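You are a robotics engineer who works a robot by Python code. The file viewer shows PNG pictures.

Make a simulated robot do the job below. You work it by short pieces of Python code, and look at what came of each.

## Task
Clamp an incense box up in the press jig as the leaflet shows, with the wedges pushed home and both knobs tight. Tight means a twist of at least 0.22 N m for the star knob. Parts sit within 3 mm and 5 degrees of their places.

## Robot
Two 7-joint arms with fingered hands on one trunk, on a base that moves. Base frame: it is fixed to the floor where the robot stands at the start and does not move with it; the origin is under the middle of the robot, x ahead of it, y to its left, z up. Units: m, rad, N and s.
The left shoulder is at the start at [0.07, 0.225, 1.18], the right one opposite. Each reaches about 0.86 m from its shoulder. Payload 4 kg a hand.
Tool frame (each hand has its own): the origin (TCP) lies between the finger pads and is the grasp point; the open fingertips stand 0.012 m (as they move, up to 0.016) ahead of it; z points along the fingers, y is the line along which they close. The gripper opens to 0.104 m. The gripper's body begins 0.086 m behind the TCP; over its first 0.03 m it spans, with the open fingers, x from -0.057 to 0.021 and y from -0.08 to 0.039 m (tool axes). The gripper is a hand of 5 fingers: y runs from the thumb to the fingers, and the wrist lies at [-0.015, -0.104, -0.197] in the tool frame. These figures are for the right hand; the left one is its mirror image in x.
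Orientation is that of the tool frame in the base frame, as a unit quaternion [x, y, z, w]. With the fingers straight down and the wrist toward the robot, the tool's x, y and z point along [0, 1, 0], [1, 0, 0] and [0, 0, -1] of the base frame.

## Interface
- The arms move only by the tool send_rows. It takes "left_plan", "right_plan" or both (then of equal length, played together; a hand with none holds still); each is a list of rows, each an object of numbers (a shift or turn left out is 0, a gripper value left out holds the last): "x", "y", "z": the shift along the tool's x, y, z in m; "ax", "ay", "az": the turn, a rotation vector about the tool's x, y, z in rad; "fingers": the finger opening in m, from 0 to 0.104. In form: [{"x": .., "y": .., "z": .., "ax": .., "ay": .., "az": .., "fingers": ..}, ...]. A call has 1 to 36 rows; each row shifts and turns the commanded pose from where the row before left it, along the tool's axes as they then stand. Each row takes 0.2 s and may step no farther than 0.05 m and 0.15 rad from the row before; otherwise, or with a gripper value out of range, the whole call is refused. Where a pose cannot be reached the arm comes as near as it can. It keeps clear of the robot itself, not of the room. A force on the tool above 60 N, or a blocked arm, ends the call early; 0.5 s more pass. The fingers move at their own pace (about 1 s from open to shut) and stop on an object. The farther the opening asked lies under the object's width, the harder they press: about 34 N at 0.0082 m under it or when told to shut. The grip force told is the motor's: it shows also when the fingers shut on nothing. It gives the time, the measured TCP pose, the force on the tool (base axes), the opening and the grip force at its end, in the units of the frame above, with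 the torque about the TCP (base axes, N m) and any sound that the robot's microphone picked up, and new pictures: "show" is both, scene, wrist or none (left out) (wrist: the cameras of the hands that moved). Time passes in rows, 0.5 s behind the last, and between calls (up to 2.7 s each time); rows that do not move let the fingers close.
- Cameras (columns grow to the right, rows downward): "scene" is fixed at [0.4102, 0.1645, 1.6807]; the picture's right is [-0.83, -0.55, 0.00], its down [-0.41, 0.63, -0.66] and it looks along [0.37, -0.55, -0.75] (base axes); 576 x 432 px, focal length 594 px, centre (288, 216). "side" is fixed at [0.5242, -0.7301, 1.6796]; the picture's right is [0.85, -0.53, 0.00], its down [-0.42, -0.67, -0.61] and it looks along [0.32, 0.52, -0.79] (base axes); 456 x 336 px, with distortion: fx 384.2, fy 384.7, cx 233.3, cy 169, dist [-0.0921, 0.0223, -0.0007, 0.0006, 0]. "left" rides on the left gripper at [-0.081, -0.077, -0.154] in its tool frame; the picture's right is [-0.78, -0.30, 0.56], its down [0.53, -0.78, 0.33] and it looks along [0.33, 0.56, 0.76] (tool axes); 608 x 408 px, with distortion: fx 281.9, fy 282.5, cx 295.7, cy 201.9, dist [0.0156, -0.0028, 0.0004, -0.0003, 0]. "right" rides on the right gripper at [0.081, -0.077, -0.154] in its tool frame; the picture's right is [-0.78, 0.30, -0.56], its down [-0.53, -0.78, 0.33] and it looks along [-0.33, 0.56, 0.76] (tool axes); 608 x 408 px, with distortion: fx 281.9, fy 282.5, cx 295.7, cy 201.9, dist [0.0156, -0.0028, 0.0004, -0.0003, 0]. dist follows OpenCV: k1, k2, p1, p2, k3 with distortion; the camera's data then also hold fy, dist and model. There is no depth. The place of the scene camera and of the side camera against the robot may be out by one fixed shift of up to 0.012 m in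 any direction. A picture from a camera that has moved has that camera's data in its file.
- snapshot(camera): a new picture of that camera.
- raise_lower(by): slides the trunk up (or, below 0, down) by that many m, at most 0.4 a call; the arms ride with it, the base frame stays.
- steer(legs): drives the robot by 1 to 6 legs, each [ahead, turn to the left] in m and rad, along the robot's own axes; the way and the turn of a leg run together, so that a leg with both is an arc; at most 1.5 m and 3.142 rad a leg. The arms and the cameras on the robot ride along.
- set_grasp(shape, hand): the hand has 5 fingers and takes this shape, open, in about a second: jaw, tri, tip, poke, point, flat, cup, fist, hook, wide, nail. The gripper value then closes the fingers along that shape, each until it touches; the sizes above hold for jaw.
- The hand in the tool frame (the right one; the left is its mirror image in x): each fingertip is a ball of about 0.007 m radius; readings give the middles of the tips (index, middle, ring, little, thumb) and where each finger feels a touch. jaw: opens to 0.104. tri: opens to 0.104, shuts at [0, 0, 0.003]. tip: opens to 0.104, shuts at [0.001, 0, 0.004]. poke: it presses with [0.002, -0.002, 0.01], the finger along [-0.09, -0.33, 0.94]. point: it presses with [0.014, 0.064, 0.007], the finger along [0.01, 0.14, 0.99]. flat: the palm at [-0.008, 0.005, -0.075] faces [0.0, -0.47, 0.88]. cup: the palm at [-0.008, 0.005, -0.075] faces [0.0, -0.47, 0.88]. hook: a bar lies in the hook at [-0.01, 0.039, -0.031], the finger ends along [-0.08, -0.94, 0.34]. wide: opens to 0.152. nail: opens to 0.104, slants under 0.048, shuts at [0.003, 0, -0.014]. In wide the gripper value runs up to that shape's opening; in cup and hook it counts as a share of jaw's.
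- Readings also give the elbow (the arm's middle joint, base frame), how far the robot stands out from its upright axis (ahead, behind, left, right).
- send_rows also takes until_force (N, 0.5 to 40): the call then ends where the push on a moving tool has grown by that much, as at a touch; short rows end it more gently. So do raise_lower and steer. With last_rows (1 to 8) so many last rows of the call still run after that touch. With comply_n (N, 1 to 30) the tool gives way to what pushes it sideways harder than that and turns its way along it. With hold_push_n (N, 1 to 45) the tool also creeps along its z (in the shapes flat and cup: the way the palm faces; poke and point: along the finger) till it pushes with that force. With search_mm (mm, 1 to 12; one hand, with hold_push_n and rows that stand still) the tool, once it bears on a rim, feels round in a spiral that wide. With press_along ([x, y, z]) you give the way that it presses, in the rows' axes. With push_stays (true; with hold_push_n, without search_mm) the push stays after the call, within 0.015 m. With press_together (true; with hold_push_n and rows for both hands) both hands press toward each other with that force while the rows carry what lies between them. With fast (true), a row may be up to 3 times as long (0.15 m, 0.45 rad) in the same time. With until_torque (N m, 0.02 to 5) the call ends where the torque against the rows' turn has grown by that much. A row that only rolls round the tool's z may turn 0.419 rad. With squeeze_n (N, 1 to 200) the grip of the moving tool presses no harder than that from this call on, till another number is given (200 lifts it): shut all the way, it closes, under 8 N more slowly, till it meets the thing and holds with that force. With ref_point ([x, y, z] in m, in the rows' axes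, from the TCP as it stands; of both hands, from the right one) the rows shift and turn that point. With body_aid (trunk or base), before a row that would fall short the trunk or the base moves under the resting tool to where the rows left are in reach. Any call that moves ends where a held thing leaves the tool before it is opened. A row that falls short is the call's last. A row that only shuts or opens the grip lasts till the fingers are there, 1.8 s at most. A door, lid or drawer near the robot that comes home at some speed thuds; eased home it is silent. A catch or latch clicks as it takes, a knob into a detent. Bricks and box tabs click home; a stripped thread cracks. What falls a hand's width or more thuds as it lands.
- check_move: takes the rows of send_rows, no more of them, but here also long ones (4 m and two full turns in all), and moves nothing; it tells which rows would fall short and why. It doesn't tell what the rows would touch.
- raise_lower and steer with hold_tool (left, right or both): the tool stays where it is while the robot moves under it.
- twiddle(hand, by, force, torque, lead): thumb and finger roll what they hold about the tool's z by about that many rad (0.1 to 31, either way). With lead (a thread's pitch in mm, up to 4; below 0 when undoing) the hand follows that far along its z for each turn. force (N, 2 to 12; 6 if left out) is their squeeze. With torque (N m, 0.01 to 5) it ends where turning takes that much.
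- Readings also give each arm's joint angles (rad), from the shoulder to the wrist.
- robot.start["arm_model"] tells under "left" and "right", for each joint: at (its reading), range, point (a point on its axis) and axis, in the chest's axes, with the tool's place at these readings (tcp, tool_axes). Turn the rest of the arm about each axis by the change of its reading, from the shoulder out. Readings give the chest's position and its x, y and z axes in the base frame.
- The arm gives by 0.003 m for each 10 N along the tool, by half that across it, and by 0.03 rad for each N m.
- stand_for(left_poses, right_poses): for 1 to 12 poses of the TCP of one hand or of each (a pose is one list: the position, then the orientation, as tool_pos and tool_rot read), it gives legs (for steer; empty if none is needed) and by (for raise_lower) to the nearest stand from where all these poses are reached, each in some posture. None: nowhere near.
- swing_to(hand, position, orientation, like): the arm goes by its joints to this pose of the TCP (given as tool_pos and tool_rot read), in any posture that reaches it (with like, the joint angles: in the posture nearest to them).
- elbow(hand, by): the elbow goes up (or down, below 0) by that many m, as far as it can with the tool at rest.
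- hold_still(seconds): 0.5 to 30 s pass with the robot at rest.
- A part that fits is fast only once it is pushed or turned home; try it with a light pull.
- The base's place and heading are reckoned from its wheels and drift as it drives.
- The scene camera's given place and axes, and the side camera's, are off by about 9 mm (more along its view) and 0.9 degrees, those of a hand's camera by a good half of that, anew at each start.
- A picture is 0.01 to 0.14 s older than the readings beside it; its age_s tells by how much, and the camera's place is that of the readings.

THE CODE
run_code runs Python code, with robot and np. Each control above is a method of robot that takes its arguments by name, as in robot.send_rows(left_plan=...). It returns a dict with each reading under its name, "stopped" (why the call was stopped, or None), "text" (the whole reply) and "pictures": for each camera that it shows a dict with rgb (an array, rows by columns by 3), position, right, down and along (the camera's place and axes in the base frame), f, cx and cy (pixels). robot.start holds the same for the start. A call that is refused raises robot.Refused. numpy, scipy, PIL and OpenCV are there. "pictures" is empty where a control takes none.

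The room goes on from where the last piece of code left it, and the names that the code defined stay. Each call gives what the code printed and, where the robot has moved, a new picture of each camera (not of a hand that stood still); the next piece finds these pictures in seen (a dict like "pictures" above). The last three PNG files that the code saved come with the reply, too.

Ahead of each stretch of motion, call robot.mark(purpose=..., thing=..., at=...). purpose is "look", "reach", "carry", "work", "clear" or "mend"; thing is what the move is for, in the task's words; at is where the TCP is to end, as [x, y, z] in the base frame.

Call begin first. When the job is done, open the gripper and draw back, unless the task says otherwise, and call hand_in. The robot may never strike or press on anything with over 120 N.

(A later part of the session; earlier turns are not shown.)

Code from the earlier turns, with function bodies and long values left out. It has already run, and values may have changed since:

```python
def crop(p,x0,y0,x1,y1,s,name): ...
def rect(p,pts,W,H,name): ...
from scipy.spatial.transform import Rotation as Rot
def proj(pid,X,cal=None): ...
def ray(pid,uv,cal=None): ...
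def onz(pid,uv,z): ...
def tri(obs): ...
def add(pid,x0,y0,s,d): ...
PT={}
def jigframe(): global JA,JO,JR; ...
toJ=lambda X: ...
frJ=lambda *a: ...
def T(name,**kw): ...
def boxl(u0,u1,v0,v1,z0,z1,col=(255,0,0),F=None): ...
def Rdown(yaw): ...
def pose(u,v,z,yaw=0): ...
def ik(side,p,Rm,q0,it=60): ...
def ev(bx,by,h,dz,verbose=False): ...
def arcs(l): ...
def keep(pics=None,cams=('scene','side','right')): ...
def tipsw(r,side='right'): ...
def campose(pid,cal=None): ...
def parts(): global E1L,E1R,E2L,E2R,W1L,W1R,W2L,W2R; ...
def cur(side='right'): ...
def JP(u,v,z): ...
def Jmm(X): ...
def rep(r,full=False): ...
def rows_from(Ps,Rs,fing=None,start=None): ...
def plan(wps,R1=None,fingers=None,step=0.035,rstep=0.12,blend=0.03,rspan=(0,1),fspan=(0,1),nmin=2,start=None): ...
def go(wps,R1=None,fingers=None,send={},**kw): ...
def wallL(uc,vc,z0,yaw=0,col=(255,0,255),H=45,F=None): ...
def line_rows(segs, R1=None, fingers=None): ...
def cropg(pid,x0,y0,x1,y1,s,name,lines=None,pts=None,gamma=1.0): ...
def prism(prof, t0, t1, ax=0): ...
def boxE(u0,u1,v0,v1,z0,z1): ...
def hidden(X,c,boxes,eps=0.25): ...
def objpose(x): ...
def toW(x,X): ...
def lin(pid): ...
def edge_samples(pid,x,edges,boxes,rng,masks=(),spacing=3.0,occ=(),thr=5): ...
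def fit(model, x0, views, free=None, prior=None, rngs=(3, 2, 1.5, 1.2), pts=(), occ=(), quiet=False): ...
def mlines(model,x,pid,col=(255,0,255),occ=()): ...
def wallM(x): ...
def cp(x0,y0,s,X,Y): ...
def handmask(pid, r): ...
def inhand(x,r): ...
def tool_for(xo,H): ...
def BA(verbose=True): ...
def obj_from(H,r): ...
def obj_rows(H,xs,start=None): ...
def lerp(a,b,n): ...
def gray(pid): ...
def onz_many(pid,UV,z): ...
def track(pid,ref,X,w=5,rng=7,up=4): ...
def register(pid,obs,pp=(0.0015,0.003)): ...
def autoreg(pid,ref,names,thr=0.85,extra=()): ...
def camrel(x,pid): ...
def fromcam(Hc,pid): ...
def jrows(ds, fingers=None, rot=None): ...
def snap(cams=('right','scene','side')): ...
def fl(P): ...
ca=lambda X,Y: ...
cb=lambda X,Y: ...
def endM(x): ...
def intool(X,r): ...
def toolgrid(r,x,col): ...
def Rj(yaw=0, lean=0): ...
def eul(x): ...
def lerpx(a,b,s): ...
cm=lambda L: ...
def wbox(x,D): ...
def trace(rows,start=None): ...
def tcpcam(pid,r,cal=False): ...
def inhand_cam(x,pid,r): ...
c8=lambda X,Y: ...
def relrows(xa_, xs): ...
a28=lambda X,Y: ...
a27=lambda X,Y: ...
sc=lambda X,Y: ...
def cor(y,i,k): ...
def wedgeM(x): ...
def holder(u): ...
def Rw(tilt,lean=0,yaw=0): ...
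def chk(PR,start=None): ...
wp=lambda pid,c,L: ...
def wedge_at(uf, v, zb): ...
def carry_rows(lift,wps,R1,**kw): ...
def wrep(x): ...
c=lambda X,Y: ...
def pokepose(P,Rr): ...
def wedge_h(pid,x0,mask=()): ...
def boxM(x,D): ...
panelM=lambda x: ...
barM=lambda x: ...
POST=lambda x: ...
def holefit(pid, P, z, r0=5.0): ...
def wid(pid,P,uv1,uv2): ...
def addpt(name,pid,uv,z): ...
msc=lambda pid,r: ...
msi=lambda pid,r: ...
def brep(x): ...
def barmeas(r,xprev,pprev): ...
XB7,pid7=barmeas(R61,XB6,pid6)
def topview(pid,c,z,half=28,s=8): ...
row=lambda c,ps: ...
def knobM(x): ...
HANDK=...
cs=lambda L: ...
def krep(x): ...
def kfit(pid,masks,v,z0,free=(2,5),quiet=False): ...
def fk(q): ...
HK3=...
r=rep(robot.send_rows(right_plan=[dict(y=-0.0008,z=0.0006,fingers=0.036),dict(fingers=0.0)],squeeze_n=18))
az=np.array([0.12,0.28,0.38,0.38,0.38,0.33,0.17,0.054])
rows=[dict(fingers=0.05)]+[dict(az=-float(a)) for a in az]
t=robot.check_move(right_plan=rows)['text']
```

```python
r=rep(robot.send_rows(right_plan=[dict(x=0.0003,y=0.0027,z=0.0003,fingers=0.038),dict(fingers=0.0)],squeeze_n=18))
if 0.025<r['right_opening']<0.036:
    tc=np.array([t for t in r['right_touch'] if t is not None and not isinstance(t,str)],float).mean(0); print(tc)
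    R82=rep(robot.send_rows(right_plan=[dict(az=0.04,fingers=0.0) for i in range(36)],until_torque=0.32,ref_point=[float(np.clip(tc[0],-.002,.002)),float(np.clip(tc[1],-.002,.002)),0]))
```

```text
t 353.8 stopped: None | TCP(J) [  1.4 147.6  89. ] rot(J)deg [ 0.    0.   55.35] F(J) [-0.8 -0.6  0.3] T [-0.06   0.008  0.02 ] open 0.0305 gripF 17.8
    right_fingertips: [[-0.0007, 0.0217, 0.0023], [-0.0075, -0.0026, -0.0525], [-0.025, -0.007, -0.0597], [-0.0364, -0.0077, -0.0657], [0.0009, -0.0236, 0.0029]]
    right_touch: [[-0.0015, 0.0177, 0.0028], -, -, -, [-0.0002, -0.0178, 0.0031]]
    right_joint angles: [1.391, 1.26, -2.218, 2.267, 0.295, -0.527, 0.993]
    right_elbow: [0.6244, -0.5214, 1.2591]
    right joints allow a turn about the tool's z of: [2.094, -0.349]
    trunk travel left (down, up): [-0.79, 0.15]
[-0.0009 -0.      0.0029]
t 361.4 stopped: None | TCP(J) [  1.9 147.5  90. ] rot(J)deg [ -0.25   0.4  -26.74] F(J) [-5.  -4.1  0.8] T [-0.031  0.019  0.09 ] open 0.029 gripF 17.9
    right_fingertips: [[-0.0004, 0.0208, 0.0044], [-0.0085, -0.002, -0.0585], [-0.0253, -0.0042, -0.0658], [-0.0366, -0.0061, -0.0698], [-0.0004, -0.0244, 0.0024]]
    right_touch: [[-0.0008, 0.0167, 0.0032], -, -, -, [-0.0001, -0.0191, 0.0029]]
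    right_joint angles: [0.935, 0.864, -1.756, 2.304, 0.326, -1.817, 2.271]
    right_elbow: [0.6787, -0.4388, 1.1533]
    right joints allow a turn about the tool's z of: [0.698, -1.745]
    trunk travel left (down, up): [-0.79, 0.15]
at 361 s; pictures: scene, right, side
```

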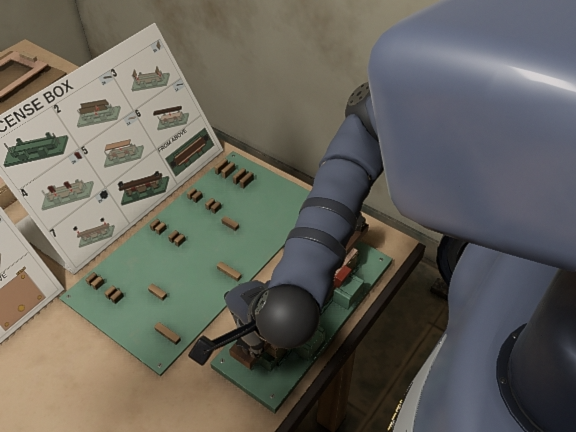

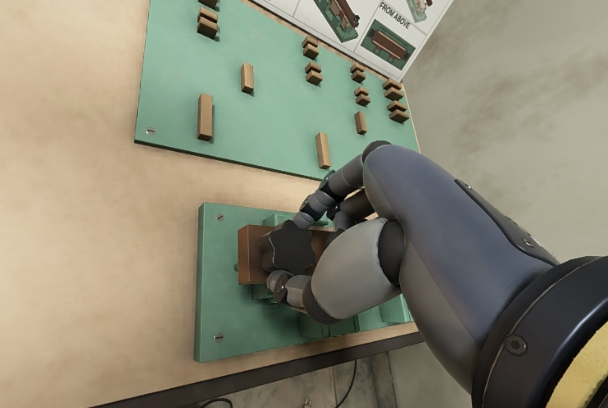

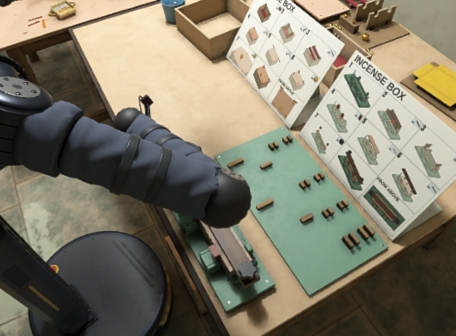

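```python
n=keep(); pid='right%d'%n
cropg(pid,120,100,400,380,4,'a.png',gamma=0.7,pts=[PT[k] for k in ['J1','J2','T2']],lines=mlines(barM,XB7,pid,(0,255,255)))
cropg('right79',130,180,420,408,4,'b.png',gamma=0.6,pts=[PT[k] for k in ['J1','J2','T2']])
print({k:np.round(proj(pid,PT[k])[0],1) for k in ['J1','J2','T2']})
print(R82['text'])
```

```text
kept ['scene80', 'side80', 'right80']
{'J1': array([221.2, 217.8]), 'J2': array([220.8, 337.5]), 'T2': array([151.9, 131.4])}
time: 361.4
left_tool_pos: [0.8704, 0.1473, 1.2496]
left_tool_rot: [0.62, 0.785, 0.0, 0.0]
left_contact_force: [0.5, -0.1, -0.9]
left_wrist_torque: [0.03, 0.0, 0.0]
left_opening: 0.1038
left_gripper_force: 0.0
left_shape: jaw
left_fingertips: [[-0.0056, 0.0582, 0.0027], [0.0118, 0.0592, 0.0046], [0.028, 0.0596, 0.0004], [0.043, 0.057, -0.0192], [-0.0004, -0.0591, 0.0022]]
left_joint angles: [1.347, 0.244, -0.775, 1.695, 0.7, -2.007, 0.888]
left_elbow: [0.6343, 0.3279, 1.2359]
right_tool_pos: [0.7242, -0.176, 0.8883]
right_tool_rot: [0.861, 0.508, -0.004, -0.001]
right_contact_force: [-5.2, -3.9, 0.8]
right_wrist_torque: [-0.03, 0.02, 0.09]
right_opening: 0.029
right_gripper_force: 17.9
right_shape: tip
right_fingertips: [[-0.0004, 0.0208, 0.0044], [-0.0085, -0.002, -0.0585], [-0.0253, -0.0042, -0.0658], [-0.0366, -0.0061, -0.0698], [-0.0004, -0.0244, 0.0024]]
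right_touch: [[-0.0008, 0.0167, 0.0032], -, -, -, [-0.0001, -0.0191, 0.0029]]
right_joint angles: [0.935, 0.864, -1.756, 2.304, 0.326, -1.817, 2.271]
right_elbow: [0.6787, -0.4388, 1.1533]
right joints allow a turn about the tool's z of: [0.698, -1.745]
trunk travel left (down, up): [-0.79, 0.15]
robot x, y, heading: [0.3259, -0.0458, 0.239]
stands out: [0.651, 0.27, 0.363, 0.532]
chest position: [0.3247, -0.0444, 1.2953]
chest axes: [[0.9733, 0.2295, 0.0008], [-0.2295, 0.9733, 0.0004], [-0.0007, -0.0005, 1.0]]
at 361 s; pictures: a.png, b.png
```

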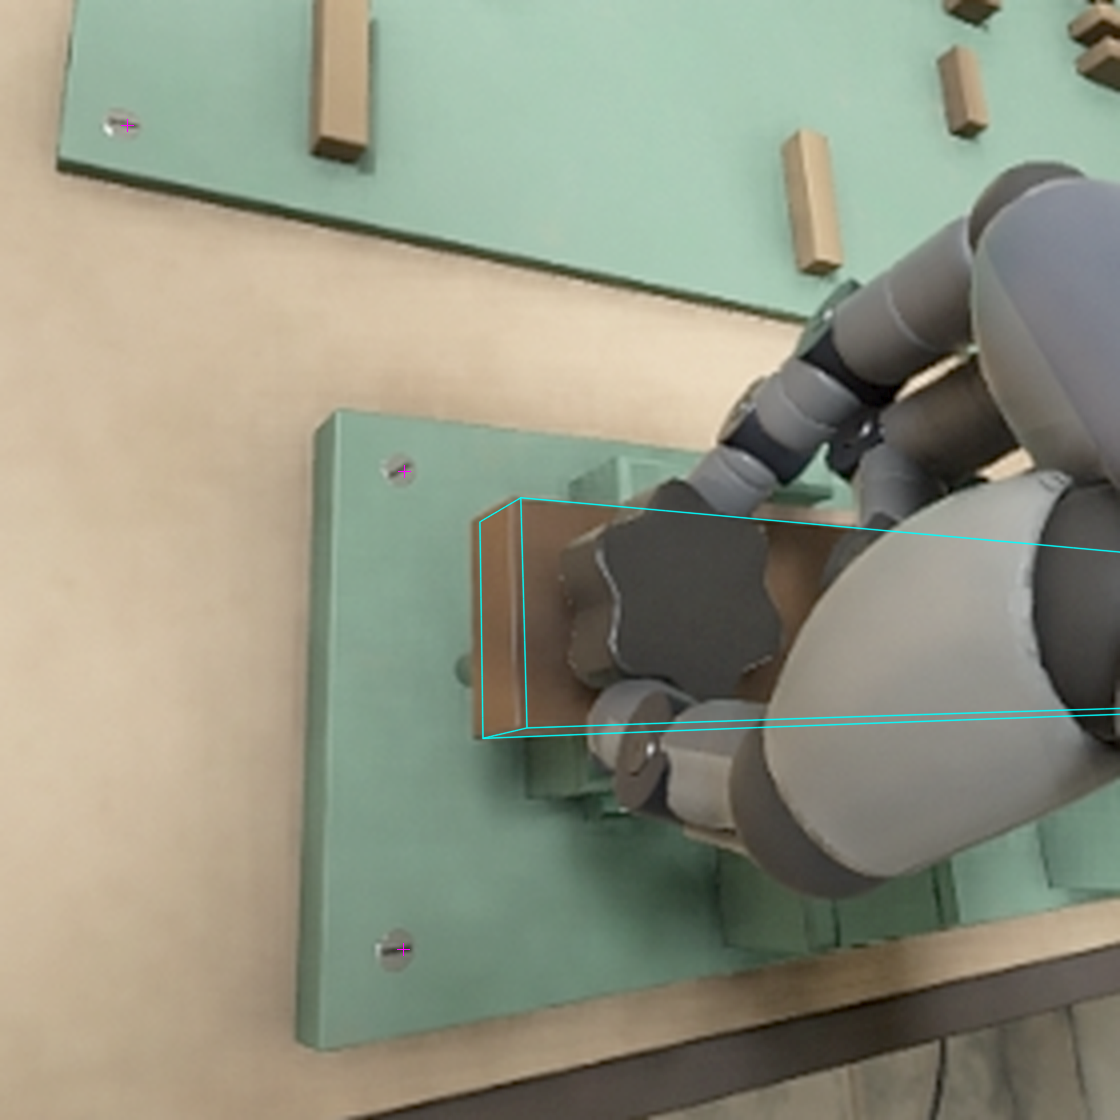

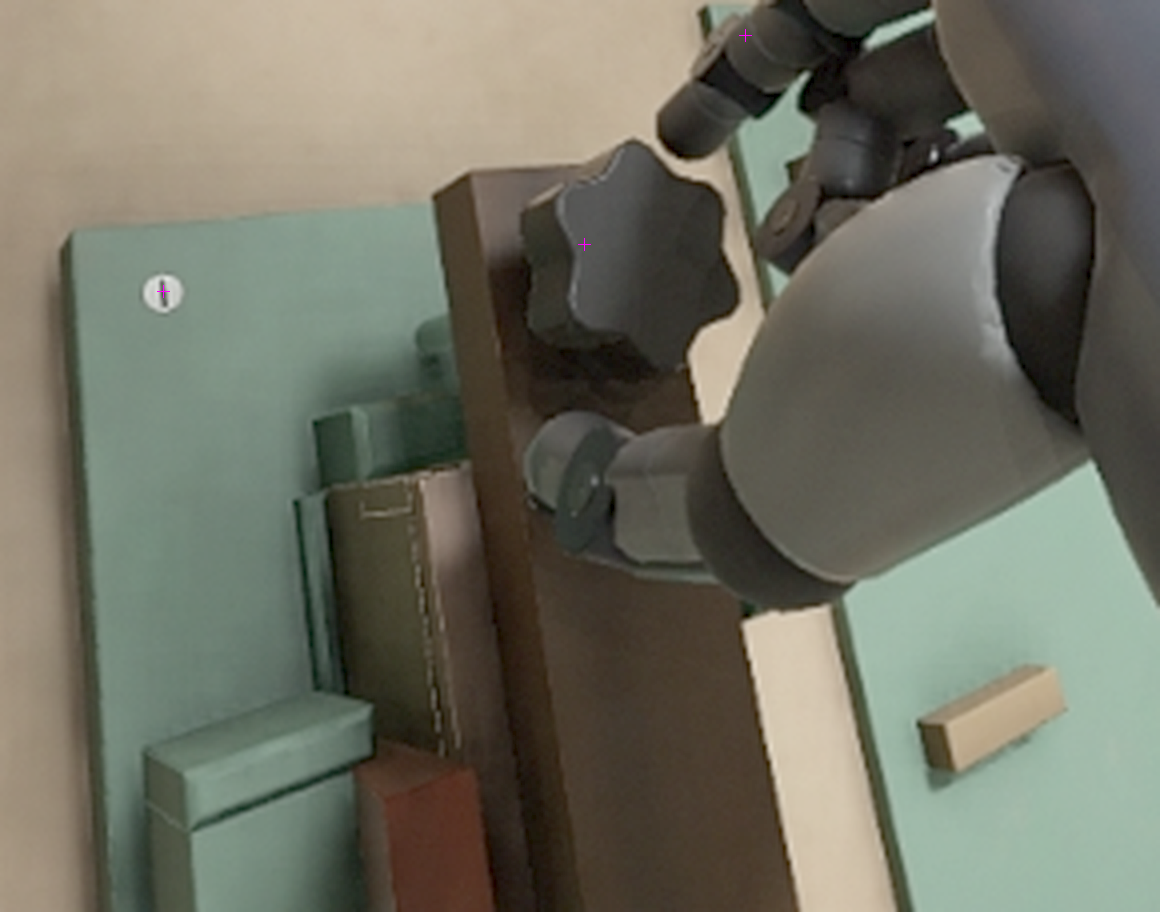

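```python
f=lambda X,Y:np.array([120+X/4,100+Y/4])
register(pid,[(PT['J1'],f(398.5,469)),(PT['J2'],f(394,949)),(PT['T2'],f(121.5,124))])
xk13=kfit(pid,HANDK,148,93)
xb=fit(barM,XB7,{pid:[[(257,215),(325,200),(420,130),(608,250),(608,408),(470,408),(400,320),(320,330),(262,300),(264,270),(257,260)]]},free=[0,1,2],prior=[2,2,2,1,1,1])
print('bar top at the stud',Jmm(toW(xb,(0,148,0))[0]))
print(inhand_cam(xk13,pid,R82)[0]*1000,Jmm(tcpcam(pid,R82,True)))
cropg(pid,200,170,400,350,5,'a.png',gamma=0.7,lines=mlines(knobM,xk13,pid)+mlines(barM,xb,pid,(0,255,255)))
for p_ in ['side78','side80']: kfit(p_,[],-148,92.5)
```

```text
reg right80 shift(J,mm) [-0.4 -1.3  0.6] rot mrad [ 0.5  0.4 -1.7] res [0.3 0.2 0.1]
right80 score 30 [  0.   148.    93.03   0.     0.    36.49]
fit [-0.32  0.18 70.03  0.14  0.23 -0.38] 
   sd [0.17 0.45 0.99] {'right80': 49} med res px 0.22
bar top at the stud [  0.6511 148.1806  70.3795]
[ 0.7558 -1.05   -2.2501] [  0.5801 146.8467  90.7782]
side78 score 40 [   0.   -148.     93.3     0.      0.      1.97]
side80 score 41 [   0.   -148.     93.23    0.      0.     62.13]
at 361 s; pictures: a.png
```

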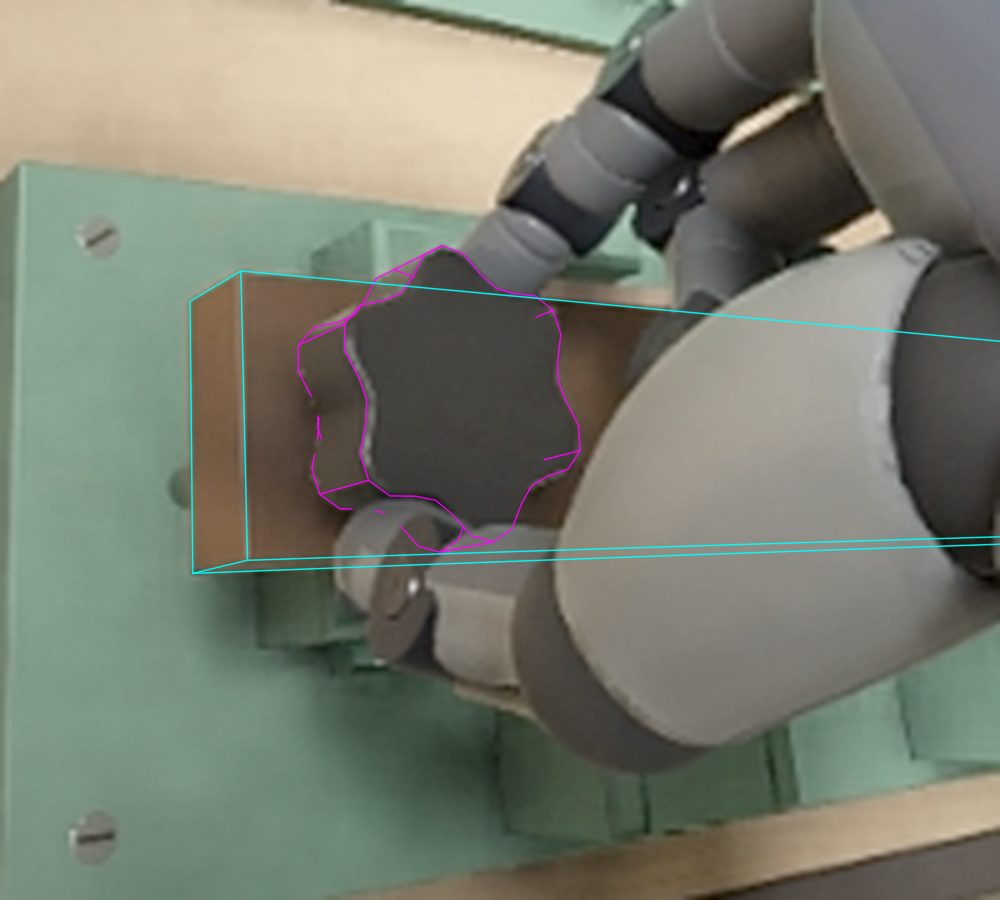

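```python
p,R=cur(); d=R.inv().apply(JR@np.array([-0.8,-0.6,0])/1000)/3
rows=[dict(az=0.03,fingers=0.0) for i in range(23)]
for i in range(3): rows[i].update(x=float(d[0]),y=float(d[1]))
t=robot.check_move(right_plan=rows)['text']; print(t)
if t.startswith('every row is in reach'):
    R83=rep(robot.send_rows(right_plan=rows,until_torque=0.23,ref_point=[0.0003,-0.0013,0]))
```

```text
every row is in reach
right fingertips at the last pose, as now bent (base frame): [[0.732, -0.195, 0.885], [0.717, -0.177, 0.947], [0.7, -0.181, 0.955], [0.688, -0.184, 0.959], [0.716, -0.154, 0.886]]
t 366.4 stopped: None | TCP(J) [  0.2 147.3  89.9] rot(J)deg [ -0.     0.17 -66.5 ] F(J) [-3.6  1.9  0.4] T [-0.041  0.018  0.11 ] open 0.0287 gripF 17.8
    right_fingertips: [[-0.0004, 0.0208, 0.0044], [-0.0085, -0.002, -0.0585], [-0.0253, -0.0042, -0.0658], [-0.0366, -0.0061, -0.0698], [-0.0008, -0.0243, 0.0034]]
    right_touch: [[-0.0008, 0.0167, 0.0038], -, -, -, [-0.0003, -0.0188, 0.0021]]
    right_joint angles: [1.033, 0.691, -1.737, 2.117, 0.819, -2.012, 2.937]
    right_elbow: [0.7096, -0.3861, 1.1563]
    right joints allow a turn about the tool's z of: [0.0, -2.269]
    trunk travel left (down, up): [-0.79, 0.15]
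at 366 s; pictures: scene, right, side
```

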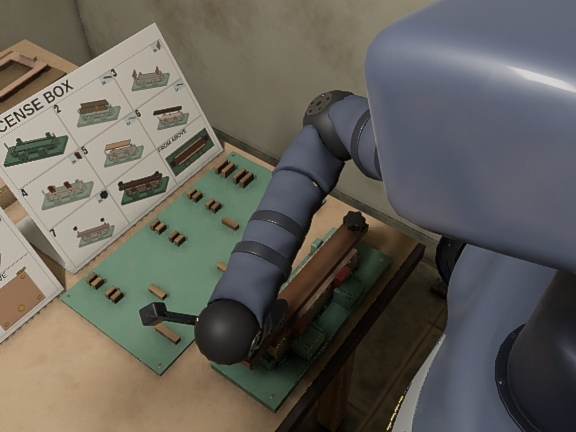

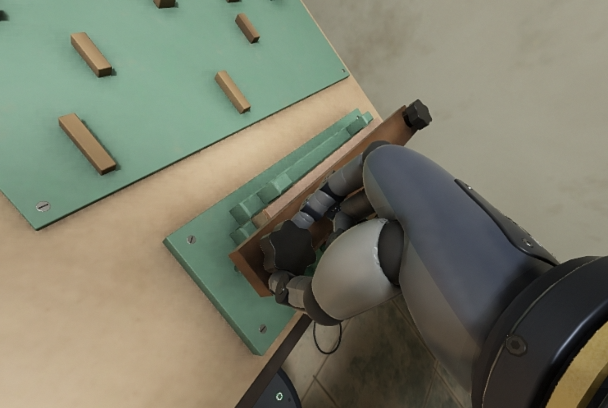

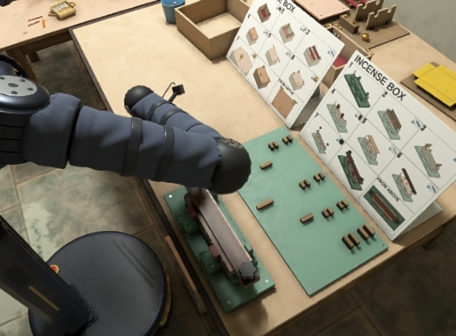

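```python
n=keep(); pid='right%d'%n
cropg(pid,20,80,460,380,2.8,'a.png',gamma=0.65,pts=[PT[k] for k in ['J1','J2','T2','J3','T4']],lines=mlines(barM,XB7,pid,(0,255,255)))
cropg(pid,150,160,350,350,6,'b.png',gamma=0.55)
cropg(pid,320,80,450,170,9,'c.png',gamma=0.55)
print({k:np.round(proj(pid,PT[k])[0],1) for k in ['J1','J2','T2','J3','T4']})
```

```text
kept ['scene81', 'side81', 'right81']
{'J1': array([192. , 241.6]), 'J2': array([263.4, 330.6]), 'T2': array([ 44.2, 208.7]), 'J3': array([358.2, 119. ]), 'T4': array([343.5,  72.1])}
at 366 s; pictures: a.png, b.png, c.png
```

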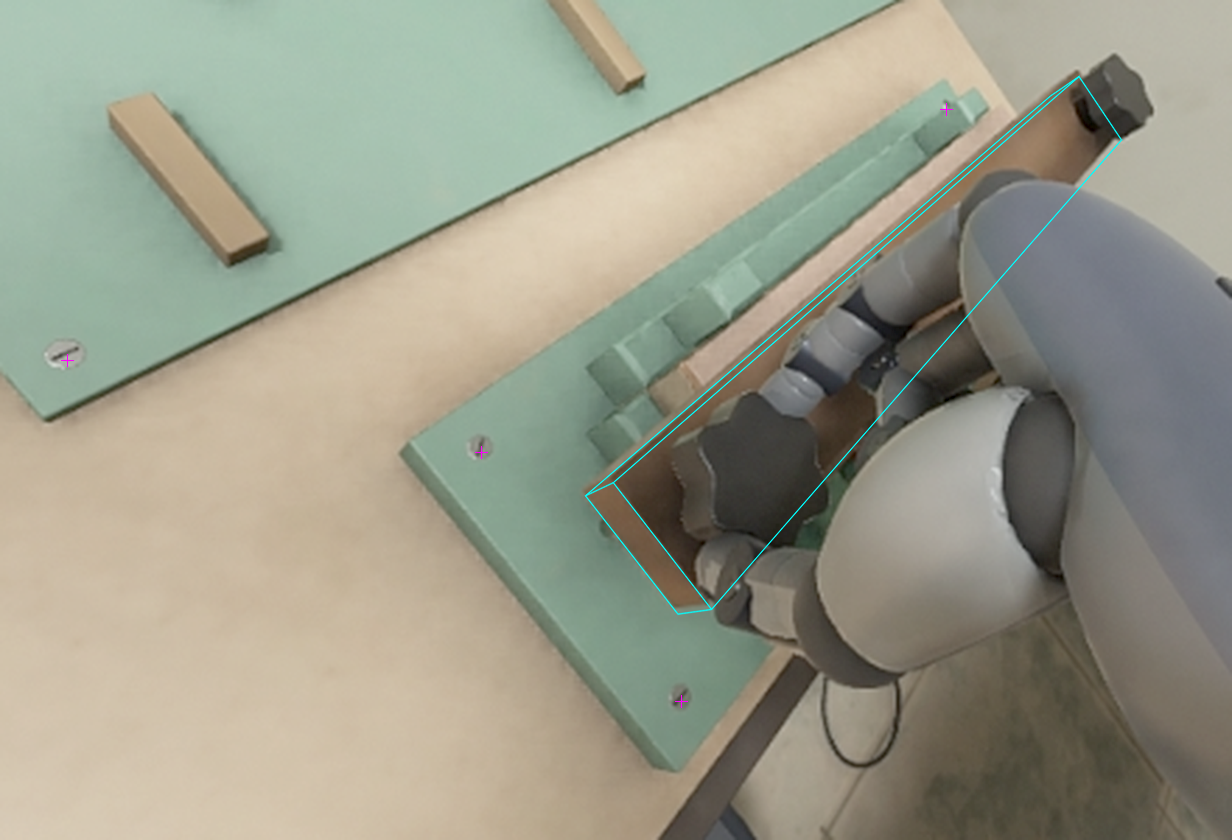

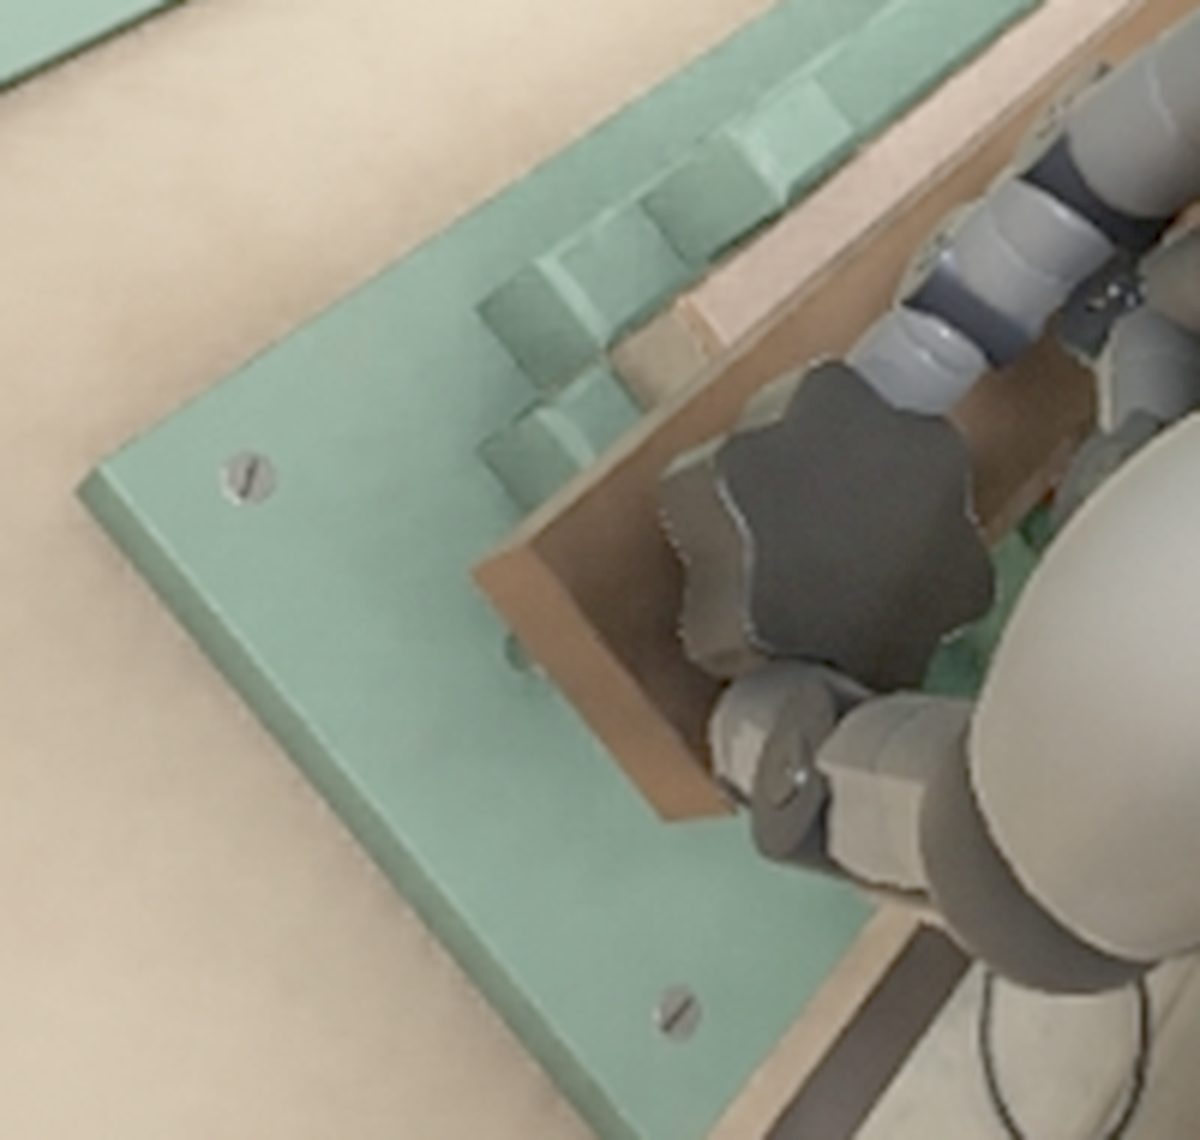

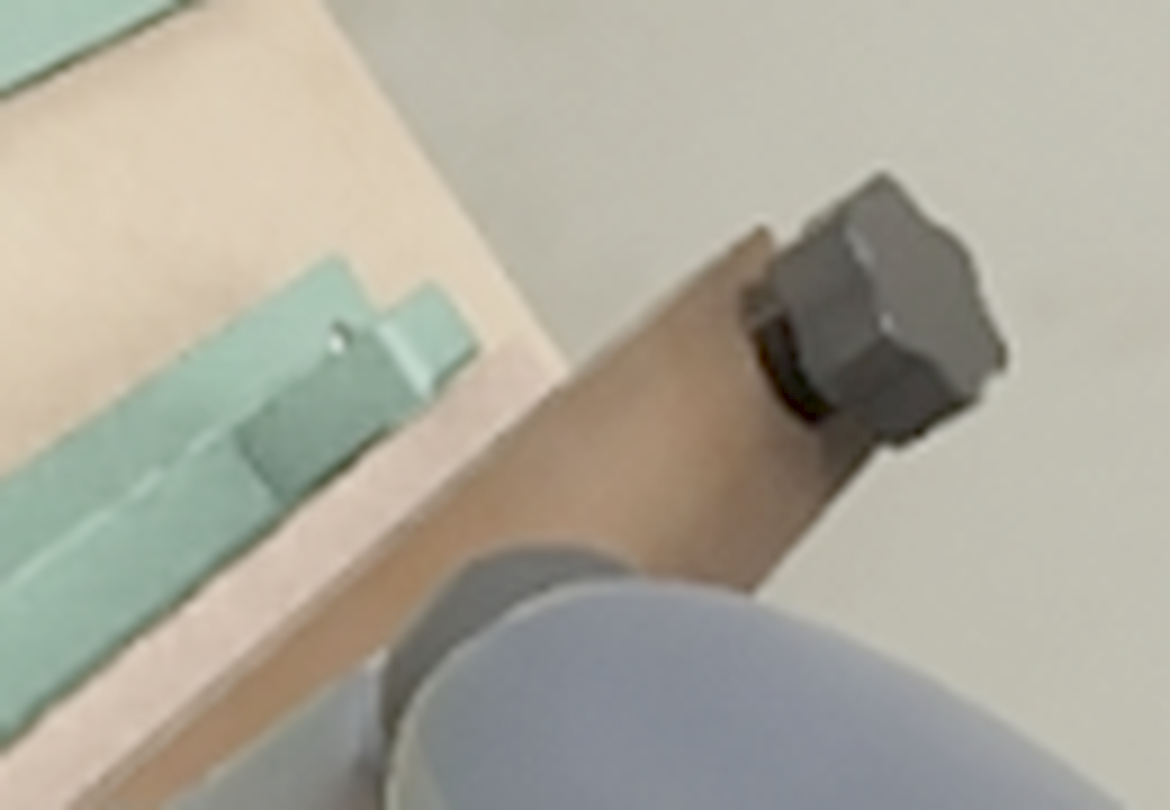

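```python
f=lambda X,Y:np.array([20+X/2.8,80+Y/2.8])
register(pid,[(PT['J1'],np.array([150+249/6,160+478/6])),(PT['J2'],np.array([150+679/6,160+1014/6])),(PT['T2'],f(65,353.5)),(PT['J3'],np.array([320+341/9,80+337/9]))],pp=(0.002,0.005))
xk14=kfit(pid,HANDK,148,93)
x=fit(knobM,xk14,{pid:HANDK},prior=[3,3,3,4,4,8])
xkr=kfit(pid,[],-148,93)
xb=fit(barM,XB7,{pid:[[(257,228),(290,205),(325,172),(372,138),(400,140),(608,250),(608,408),(470,408),(400,320),(320,330),(274,300),(266,275),(257,260)],[(400,100),(436,95),(436,132),(420,131),(400,125)]]},free=[0,1,2,3,5],prior=[2,2,2,1,1,1])
print('bar top at the studs',Jmm(toW(xb,(0,148,0))[0]),Jmm(toW(xb,(0,-148,0))[0]))
print(inhand_cam(xk14,pid,R83)[0]*1000,Jmm(tcpcam(pid,R83,True)))
cropg(pid,200,80,450,330,4.5,'a.png',gamma=0.6,lines=mlines(knobM,xk14,pid)+mlines(knobM,xkr,pid)+mlines(barM,xb,pid,(0,255,255)))
```

```text
reg right81 shift(J,mm) [-1.1  0.4 -0.8] rot mrad [-1.7  1.  -0.1] res [0.1 0.2 0.1 0.2]
right81 score 27 [  0.   148.    91.54   0.     0.    -1.4 ]
fit [  0.   147.09  91.22   3.34   0.33  -1.82] 
   sd [0.28 0.63 0.96 1.07 1.25 0.83] {'right81': 38} med res px 0.29
right81 score 49 [   0.   -148.     92.76    0.      0.      0.17]
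fit [ 0.95  0.37 68.73  0.16  0.23 -0.18] 
   sd [0.12 0.34 0.74 0.2  0.04] {'right81': 127} med res px 0.06
bar top at the studs [  1.4124 148.3666  69.1328] [   0.4844 -147.6308   68.3233]
[-0.232  -1.0086 -1.5612] [  0.6111 147.1698  89.9747]
at 366 s; pictures: a.png
```

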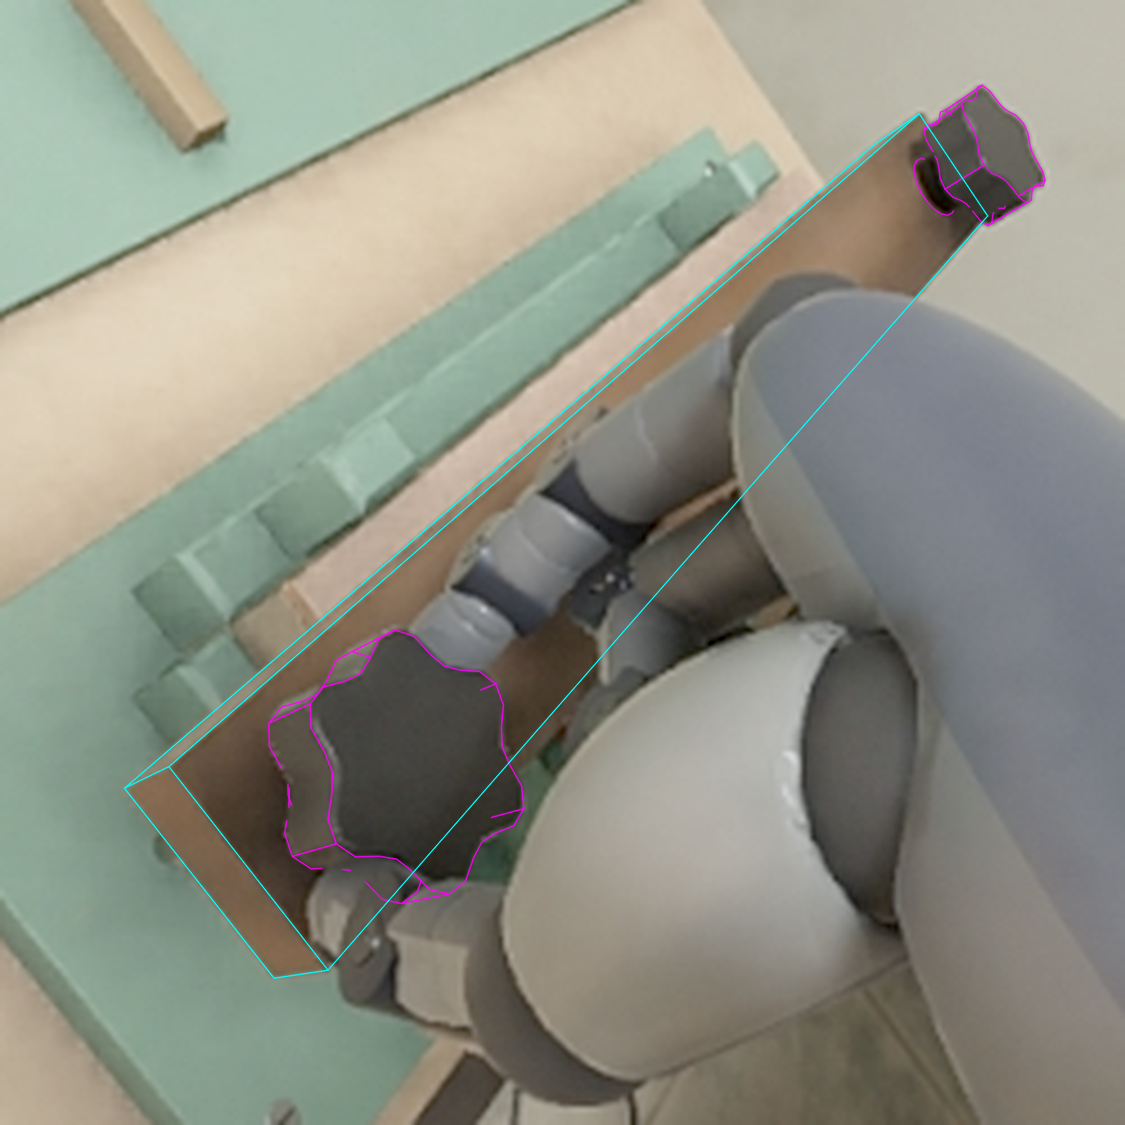

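```python
p,R=cur(); Pt=JP(1.0,147.9,90.0); print(np.round(Jmm(Pt)-Jmm(p),1))
az=np.array([0.12,0.28,0.38,0.38,0.38,0.35,0.2,0.06]); print(np.degrees(az.sum()))
rows=[dict(fingers=0.05)]+[dict(az=-float(a)) for a in az]
d=(R*Rot.from_rotvec([0,0,-az[:-1].sum()])).inv().apply(Pt-p); rows[-1].update(x=float(d[0]),y=float(d[1]))
t=robot.check_move(right_plan=rows)['text']; print(t)
if t.startswith('every row is in reach'):
    R84=rep(robot.send_rows(right_plan=rows,show='wrist')); n=keep(R84['pictures']); pid='right%d'%n
    autoreg(pid,'right79',['J2','A3','EOT','A1','RLO'],0.8)
    xk15=kfit(pid,HK3,148,92.5); xk12=kfit('right79',HK3,148,92.5)
    print(inhand_cam(xk15,pid,R84)[0]*1000,Jmm(tcpcam(pid,R84,True)))
    M_=[[(255,210),(325,200),(420,130),(608,250),(608,408),(470,408),(400,320),(320,335),(258,315),(258,280)]]
    for p_ in ['right79',pid]:
        xb=fit(barM,XB7,{p_:M_},free=[0,1,2,5],prior=[2,2,2,1,1,1]); print(Jmm(toW(xb,(0,148,0))[0]))
    cropg(pid,200,170,400,350,5,'a.png',gamma=0.6,lines=mlines(knobM,xk15,pid)+mlines(barM,xb,pid,(0,255,255)))
```

```text
[0.8 0.6 0.1]
123.18592595312701
every row is in reach
right fingertips at the last pose, as now bent (base frame): [[0.737, -0.159, 0.885], [0.73, -0.182, 0.947], [0.743, -0.194, 0.955], [0.752, -0.202, 0.959], [0.712, -0.196, 0.886]]
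t 370.4 stopped: None | TCP(J) [  2.5 148.5  90.8] rot(J)deg [ 0.09 -0.25 56.65] F(J) [0.2 0.  0.7] T [-0.009 -0.03  -0.01 ] open 0.05 gripF 0.1
    right_fingertips: [[-0.0017, 0.0319, 0.0046], [-0.0089, -0.004, -0.0475], [-0.0245, -0.0073, -0.0549], [-0.0357, -0.0077, -0.0624], [-0.0001, -0.0339, 0.0026]]
    right_joint angles: [1.342, 1.257, -2.176, 2.241, 0.309, -0.501, 0.949]
    right_elbow: [0.6252, -0.5223, 1.2611]
    right joints allow a turn about the tool's z of: [2.094, -0.349]
    trunk travel left (down, up): [-0.791, 0.149]
kept ['right82']
[('J2', 0.95), ('A3', 0.99), ('EOT', 0.95), ('A1', 0.99), ('RLO', 0.91)]
reg right82 shift(J,mm) [-0.1  0.2 -0.5] rot mrad [ 0.6 -0.7 -0.7] res [0.1 0.  0.3 0.1 0.2]
right82 score 24 [  0.   148.    92.52   0.     0.    56.33]
right79 score 30 [  0.   148.    93.15   0.     0.    -4.25]
[ 3.2701 -1.1639 -1.995 ] [  3.3775 147.1812  90.5292]
fit [ 0.28 -0.49 69.7   0.14  0.23 -0.23] 
   sd [0.42 0.21 0.52 0.09] {'right79': 132} med res px 0.13
[  0.8773 147.5061  70.0479]
fit [ 0.44 -0.6  69.21  0.14  0.23 -0.15] 
   sd [0.39 0.2  0.5  0.08] {'right82': 137} med res px 0.14
[  0.821  147.3983  69.5611]
at 370 s; pictures: scene, right, side, a.png
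```

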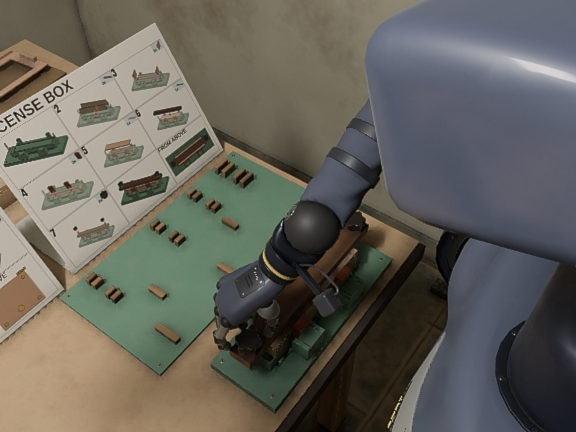

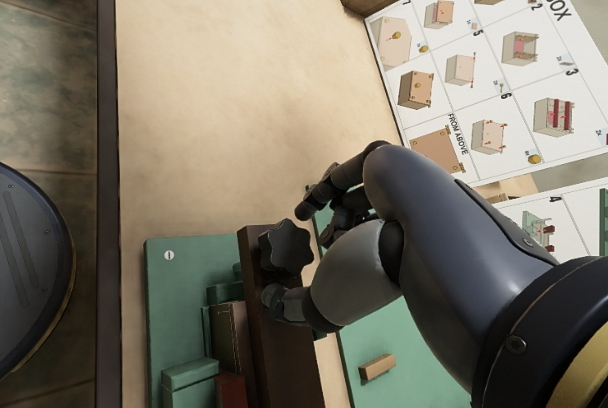

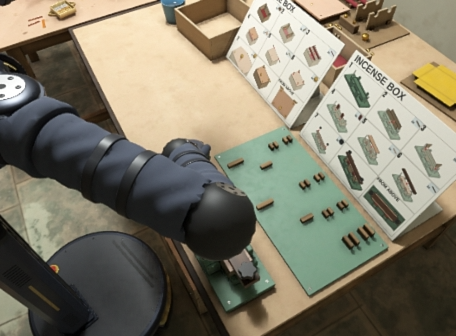

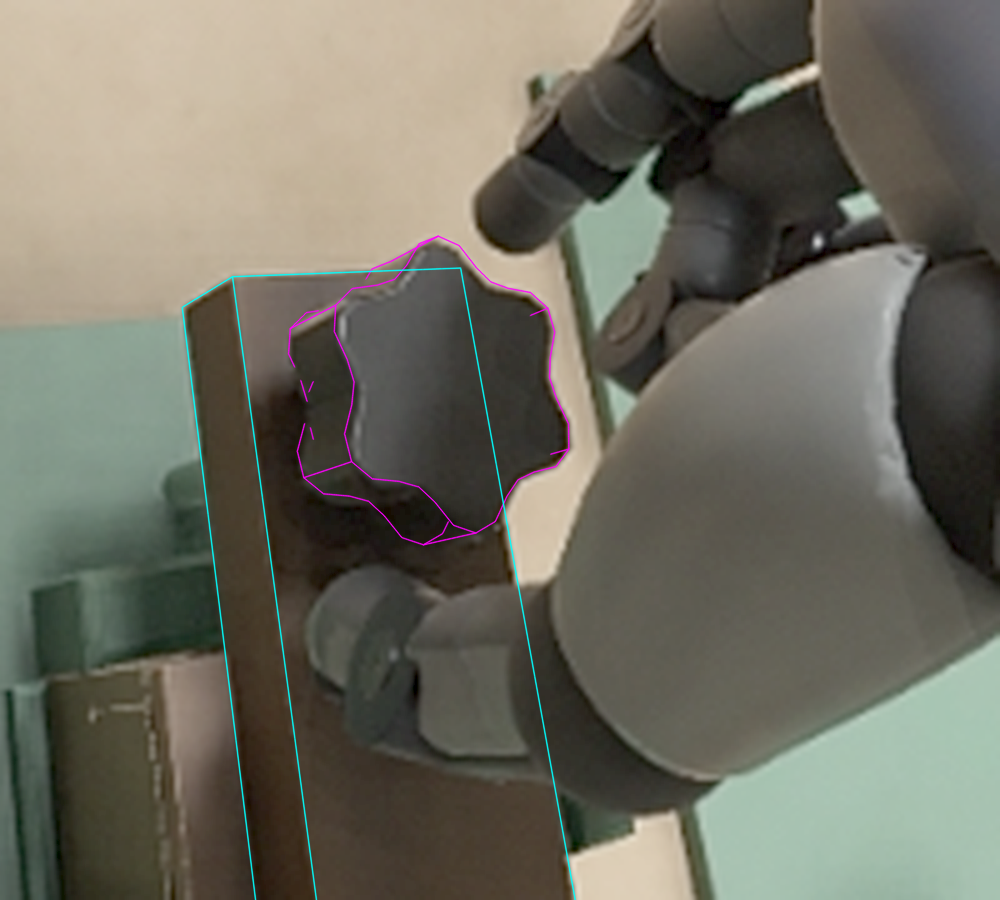

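```python
r=rep(robot.send_rows(right_plan=[dict(x=0.0014,z=0.0003,fingers=0.038),dict(fingers=0.0)],squeeze_n=18))
if 0.025<r['right_opening']<0.036:
    R85=rep(robot.send_rows(right_plan=[dict(az=0.04,fingers=0.0) for i in range(36)],until_torque=0.32,ref_point=[0.0004,-0.0009,0]))
```

```text
t 372.1 stopped: None | TCP(J) [  1.  148.7  88.4] rot(J)deg [ 0.09 -0.08 56.65] F(J) [ 0.4 -0.3  0.1] T [-0.001  0.03   0.05 ] open 0.0292 gripF 18.2
    right_fingertips: [[-0.0005, 0.0212, 0.004], [-0.0077, -0.0038, -0.0523], [-0.0246, -0.0072, -0.0618], [-0.0359, -0.008, -0.0668], [-0.0001, -0.0244, 0.0029]]
    right_touch: [[-0.0016, 0.0171, 0.004], -, -, -, [0.0005, -0.0188, 0.0031]]
    right_joint angles: [1.335, 1.255, -2.173, 2.243, 0.3, -0.504, 0.958]
    right_elbow: [0.6257, -0.5215, 1.2551]
    right joints allow a turn about the tool's z of: [2.094, -0.349]
    trunk travel left (down, up): [-0.791, 0.149]
t 379.6 stopped: None | TCP(J) [  0.3 148.2  89.1] rot(J)deg [ -0.08  -0.08 -25.3 ] F(J) [-1.9 -1.1 -0.4] T [-0.02   0.009  0.3  ] open 0.0278 gripF 17.9
    right_fingertips: [[-0.0005, 0.0212, 0.004], [-0.0078, -0.0026, -0.0589], [-0.0252, -0.0043, -0.0648], [-0.0371, -0.0044, -0.0716], [-0.0001, -0.0244, 0.0029]]
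    right_touch: [[-0.0013, 0.017, 0.0038], -, -, -, [-0.0008, -0.0188, 0.0029]]
    right_joint angles: [0.922, 0.874, -1.752, 2.313, 0.293, -1.808, 2.248]
    right_elbow: [0.6739, -0.4403, 1.1544]
    right joints allow a turn about the tool's z of: [0.698, -1.745]
    trunk travel left (down, up): [-0.791, 0.149]
at 380 s; pictures: scene, right, side
```

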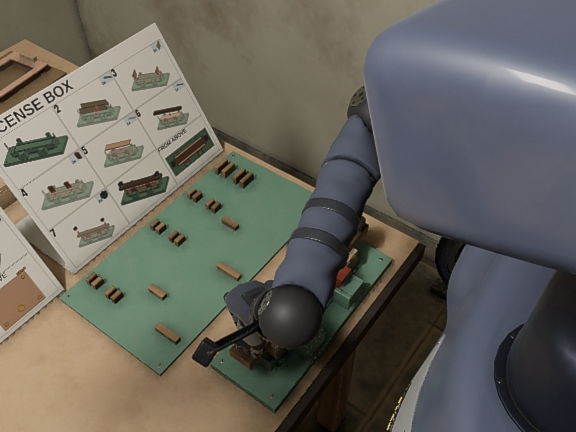

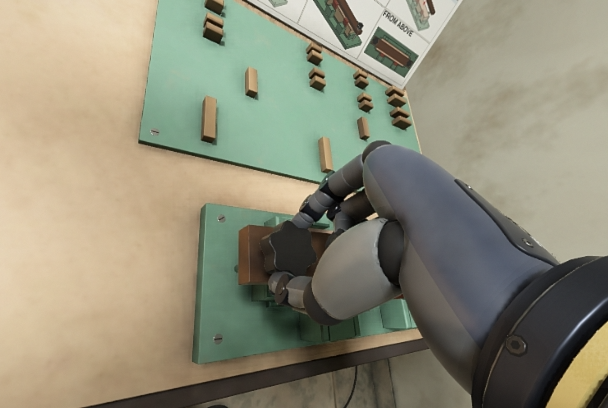

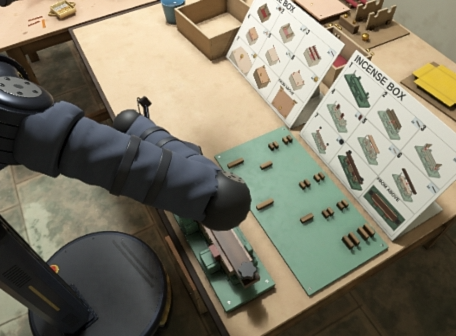

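```python
n=keep(); pid='right%d'%n
r=rep(robot.hold_still(seconds=0.5))
autoreg(pid,'right80',['J1','J2','T2'],0.7)
xk16=kfit(pid,HANDK,148,92.5); kfit('right80',HANDK,148,92.5)
for p_ in ['side78','side80','side%d'%n]: kfit(p_,[],-148,92.5)
```

```text
kept ['scene83', 'side83', 'right83']
t 380.1 stopped: None | TCP(J) [  0.3 148.1  89.1] rot(J)deg [ -0.08  -0.25 -25.15] F(J) [-1.4 -0.9 -0.1] T [0.048 0.042 0.28 ] open 0.0278 gripF 18.3
    right_mean force: [-1.64, -0.39, 0.14]
    right_fingertips: [[-0.0005, 0.0212, 0.004], [-0.0078, -0.0026, -0.0589], [-0.0252, -0.0043, -0.0648], [-0.0371, -0.0044, -0.0716], [-0.0001, -0.0244, 0.0029]]
    right_touch: [[-0.0012, 0.0166, 0.0039], -, -, -, [-0.0011, -0.019, 0.0028]]
    right_joint angles: [0.92, 0.874, -1.752, 2.314, 0.29, -1.808, 2.248]
    right_elbow: [0.6739, -0.4403, 1.1544]
    trunk travel left (down, up): [-0.791, 0.149]
[('J1', 0.89), ('J2', 0.94), ('T2', 0.87)]
reg right83 shift(J,mm) [-0.2 -0.7  0.9] rot mrad [ 0.2  0.6 -0.8] res [0.1 0.1 0.1]
right83 score 22 [  0.   148.    92.98   0.     0.    41.96]
right80 score 30 [  0.   148.    93.03   0.     0.    36.49]
side78 score 40 [   0.   -148.     93.3     0.      0.      1.97]
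side80 score 41 [   0.   -148.     93.23    0.      0.     62.13]
side83 score 39 [   0.   -148.     93.35    0.      0.      1.8 ]
at 380 s; pictures: scene, side
```

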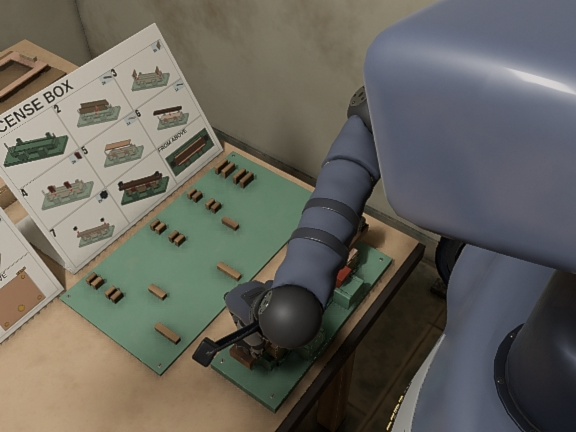

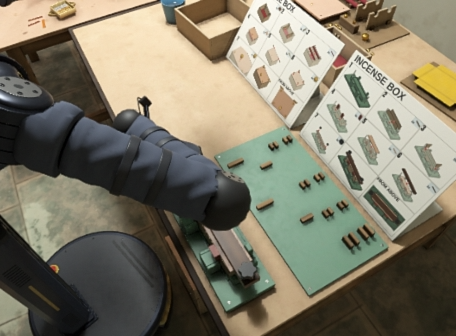

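```python
R86=rep(robot.send_rows(right_plan=[dict(az=0.025,fingers=0.0) for i in range(14)],until_torque=0.07,squeeze_n=22,ref_point=[0.0004,-0.0011,0]))
```

```text
t 385.1 stopped: stopped in row 13 (right hand): the torque grew by the amount asked; the commanded pose is now the measured one | TCP(J) [ -1.2 145.6  90.6] rot(J)deg [ -0.42   0.07 -42.02] F(J) [-2.2 -3.1 -0.2] T [0.019 0.021 0.37 ] open 0.0274 gripF 22.2
    right_fingertips: [[0.0015, 0.0209, 0.0038], [-0.0078, -0.0026, -0.0589], [-0.0252, -0.0043, -0.0648], [-0.0371, -0.0044, -0.0716], [0.002, -0.0241, 0.0025]]
    right_touch: [[0.0005, 0.017, 0.0037], -, -, -, [0.0031, -0.0187, 0.0031]]
    right_joint angles: [0.859, 0.789, -1.637, 2.241, 0.429, -1.979, 2.457]
    right_elbow: [0.6754, -0.4177, 1.1359]
    right joints allow a turn about the tool's z of: [0.349, -2.094]
    trunk travel left (down, up): [-0.792, 0.148]
    stopped in row 13 (right hand): the torque grew by the amount asked; the commanded pose is now the measured one
at 385 s; pictures: scene, right, side
```

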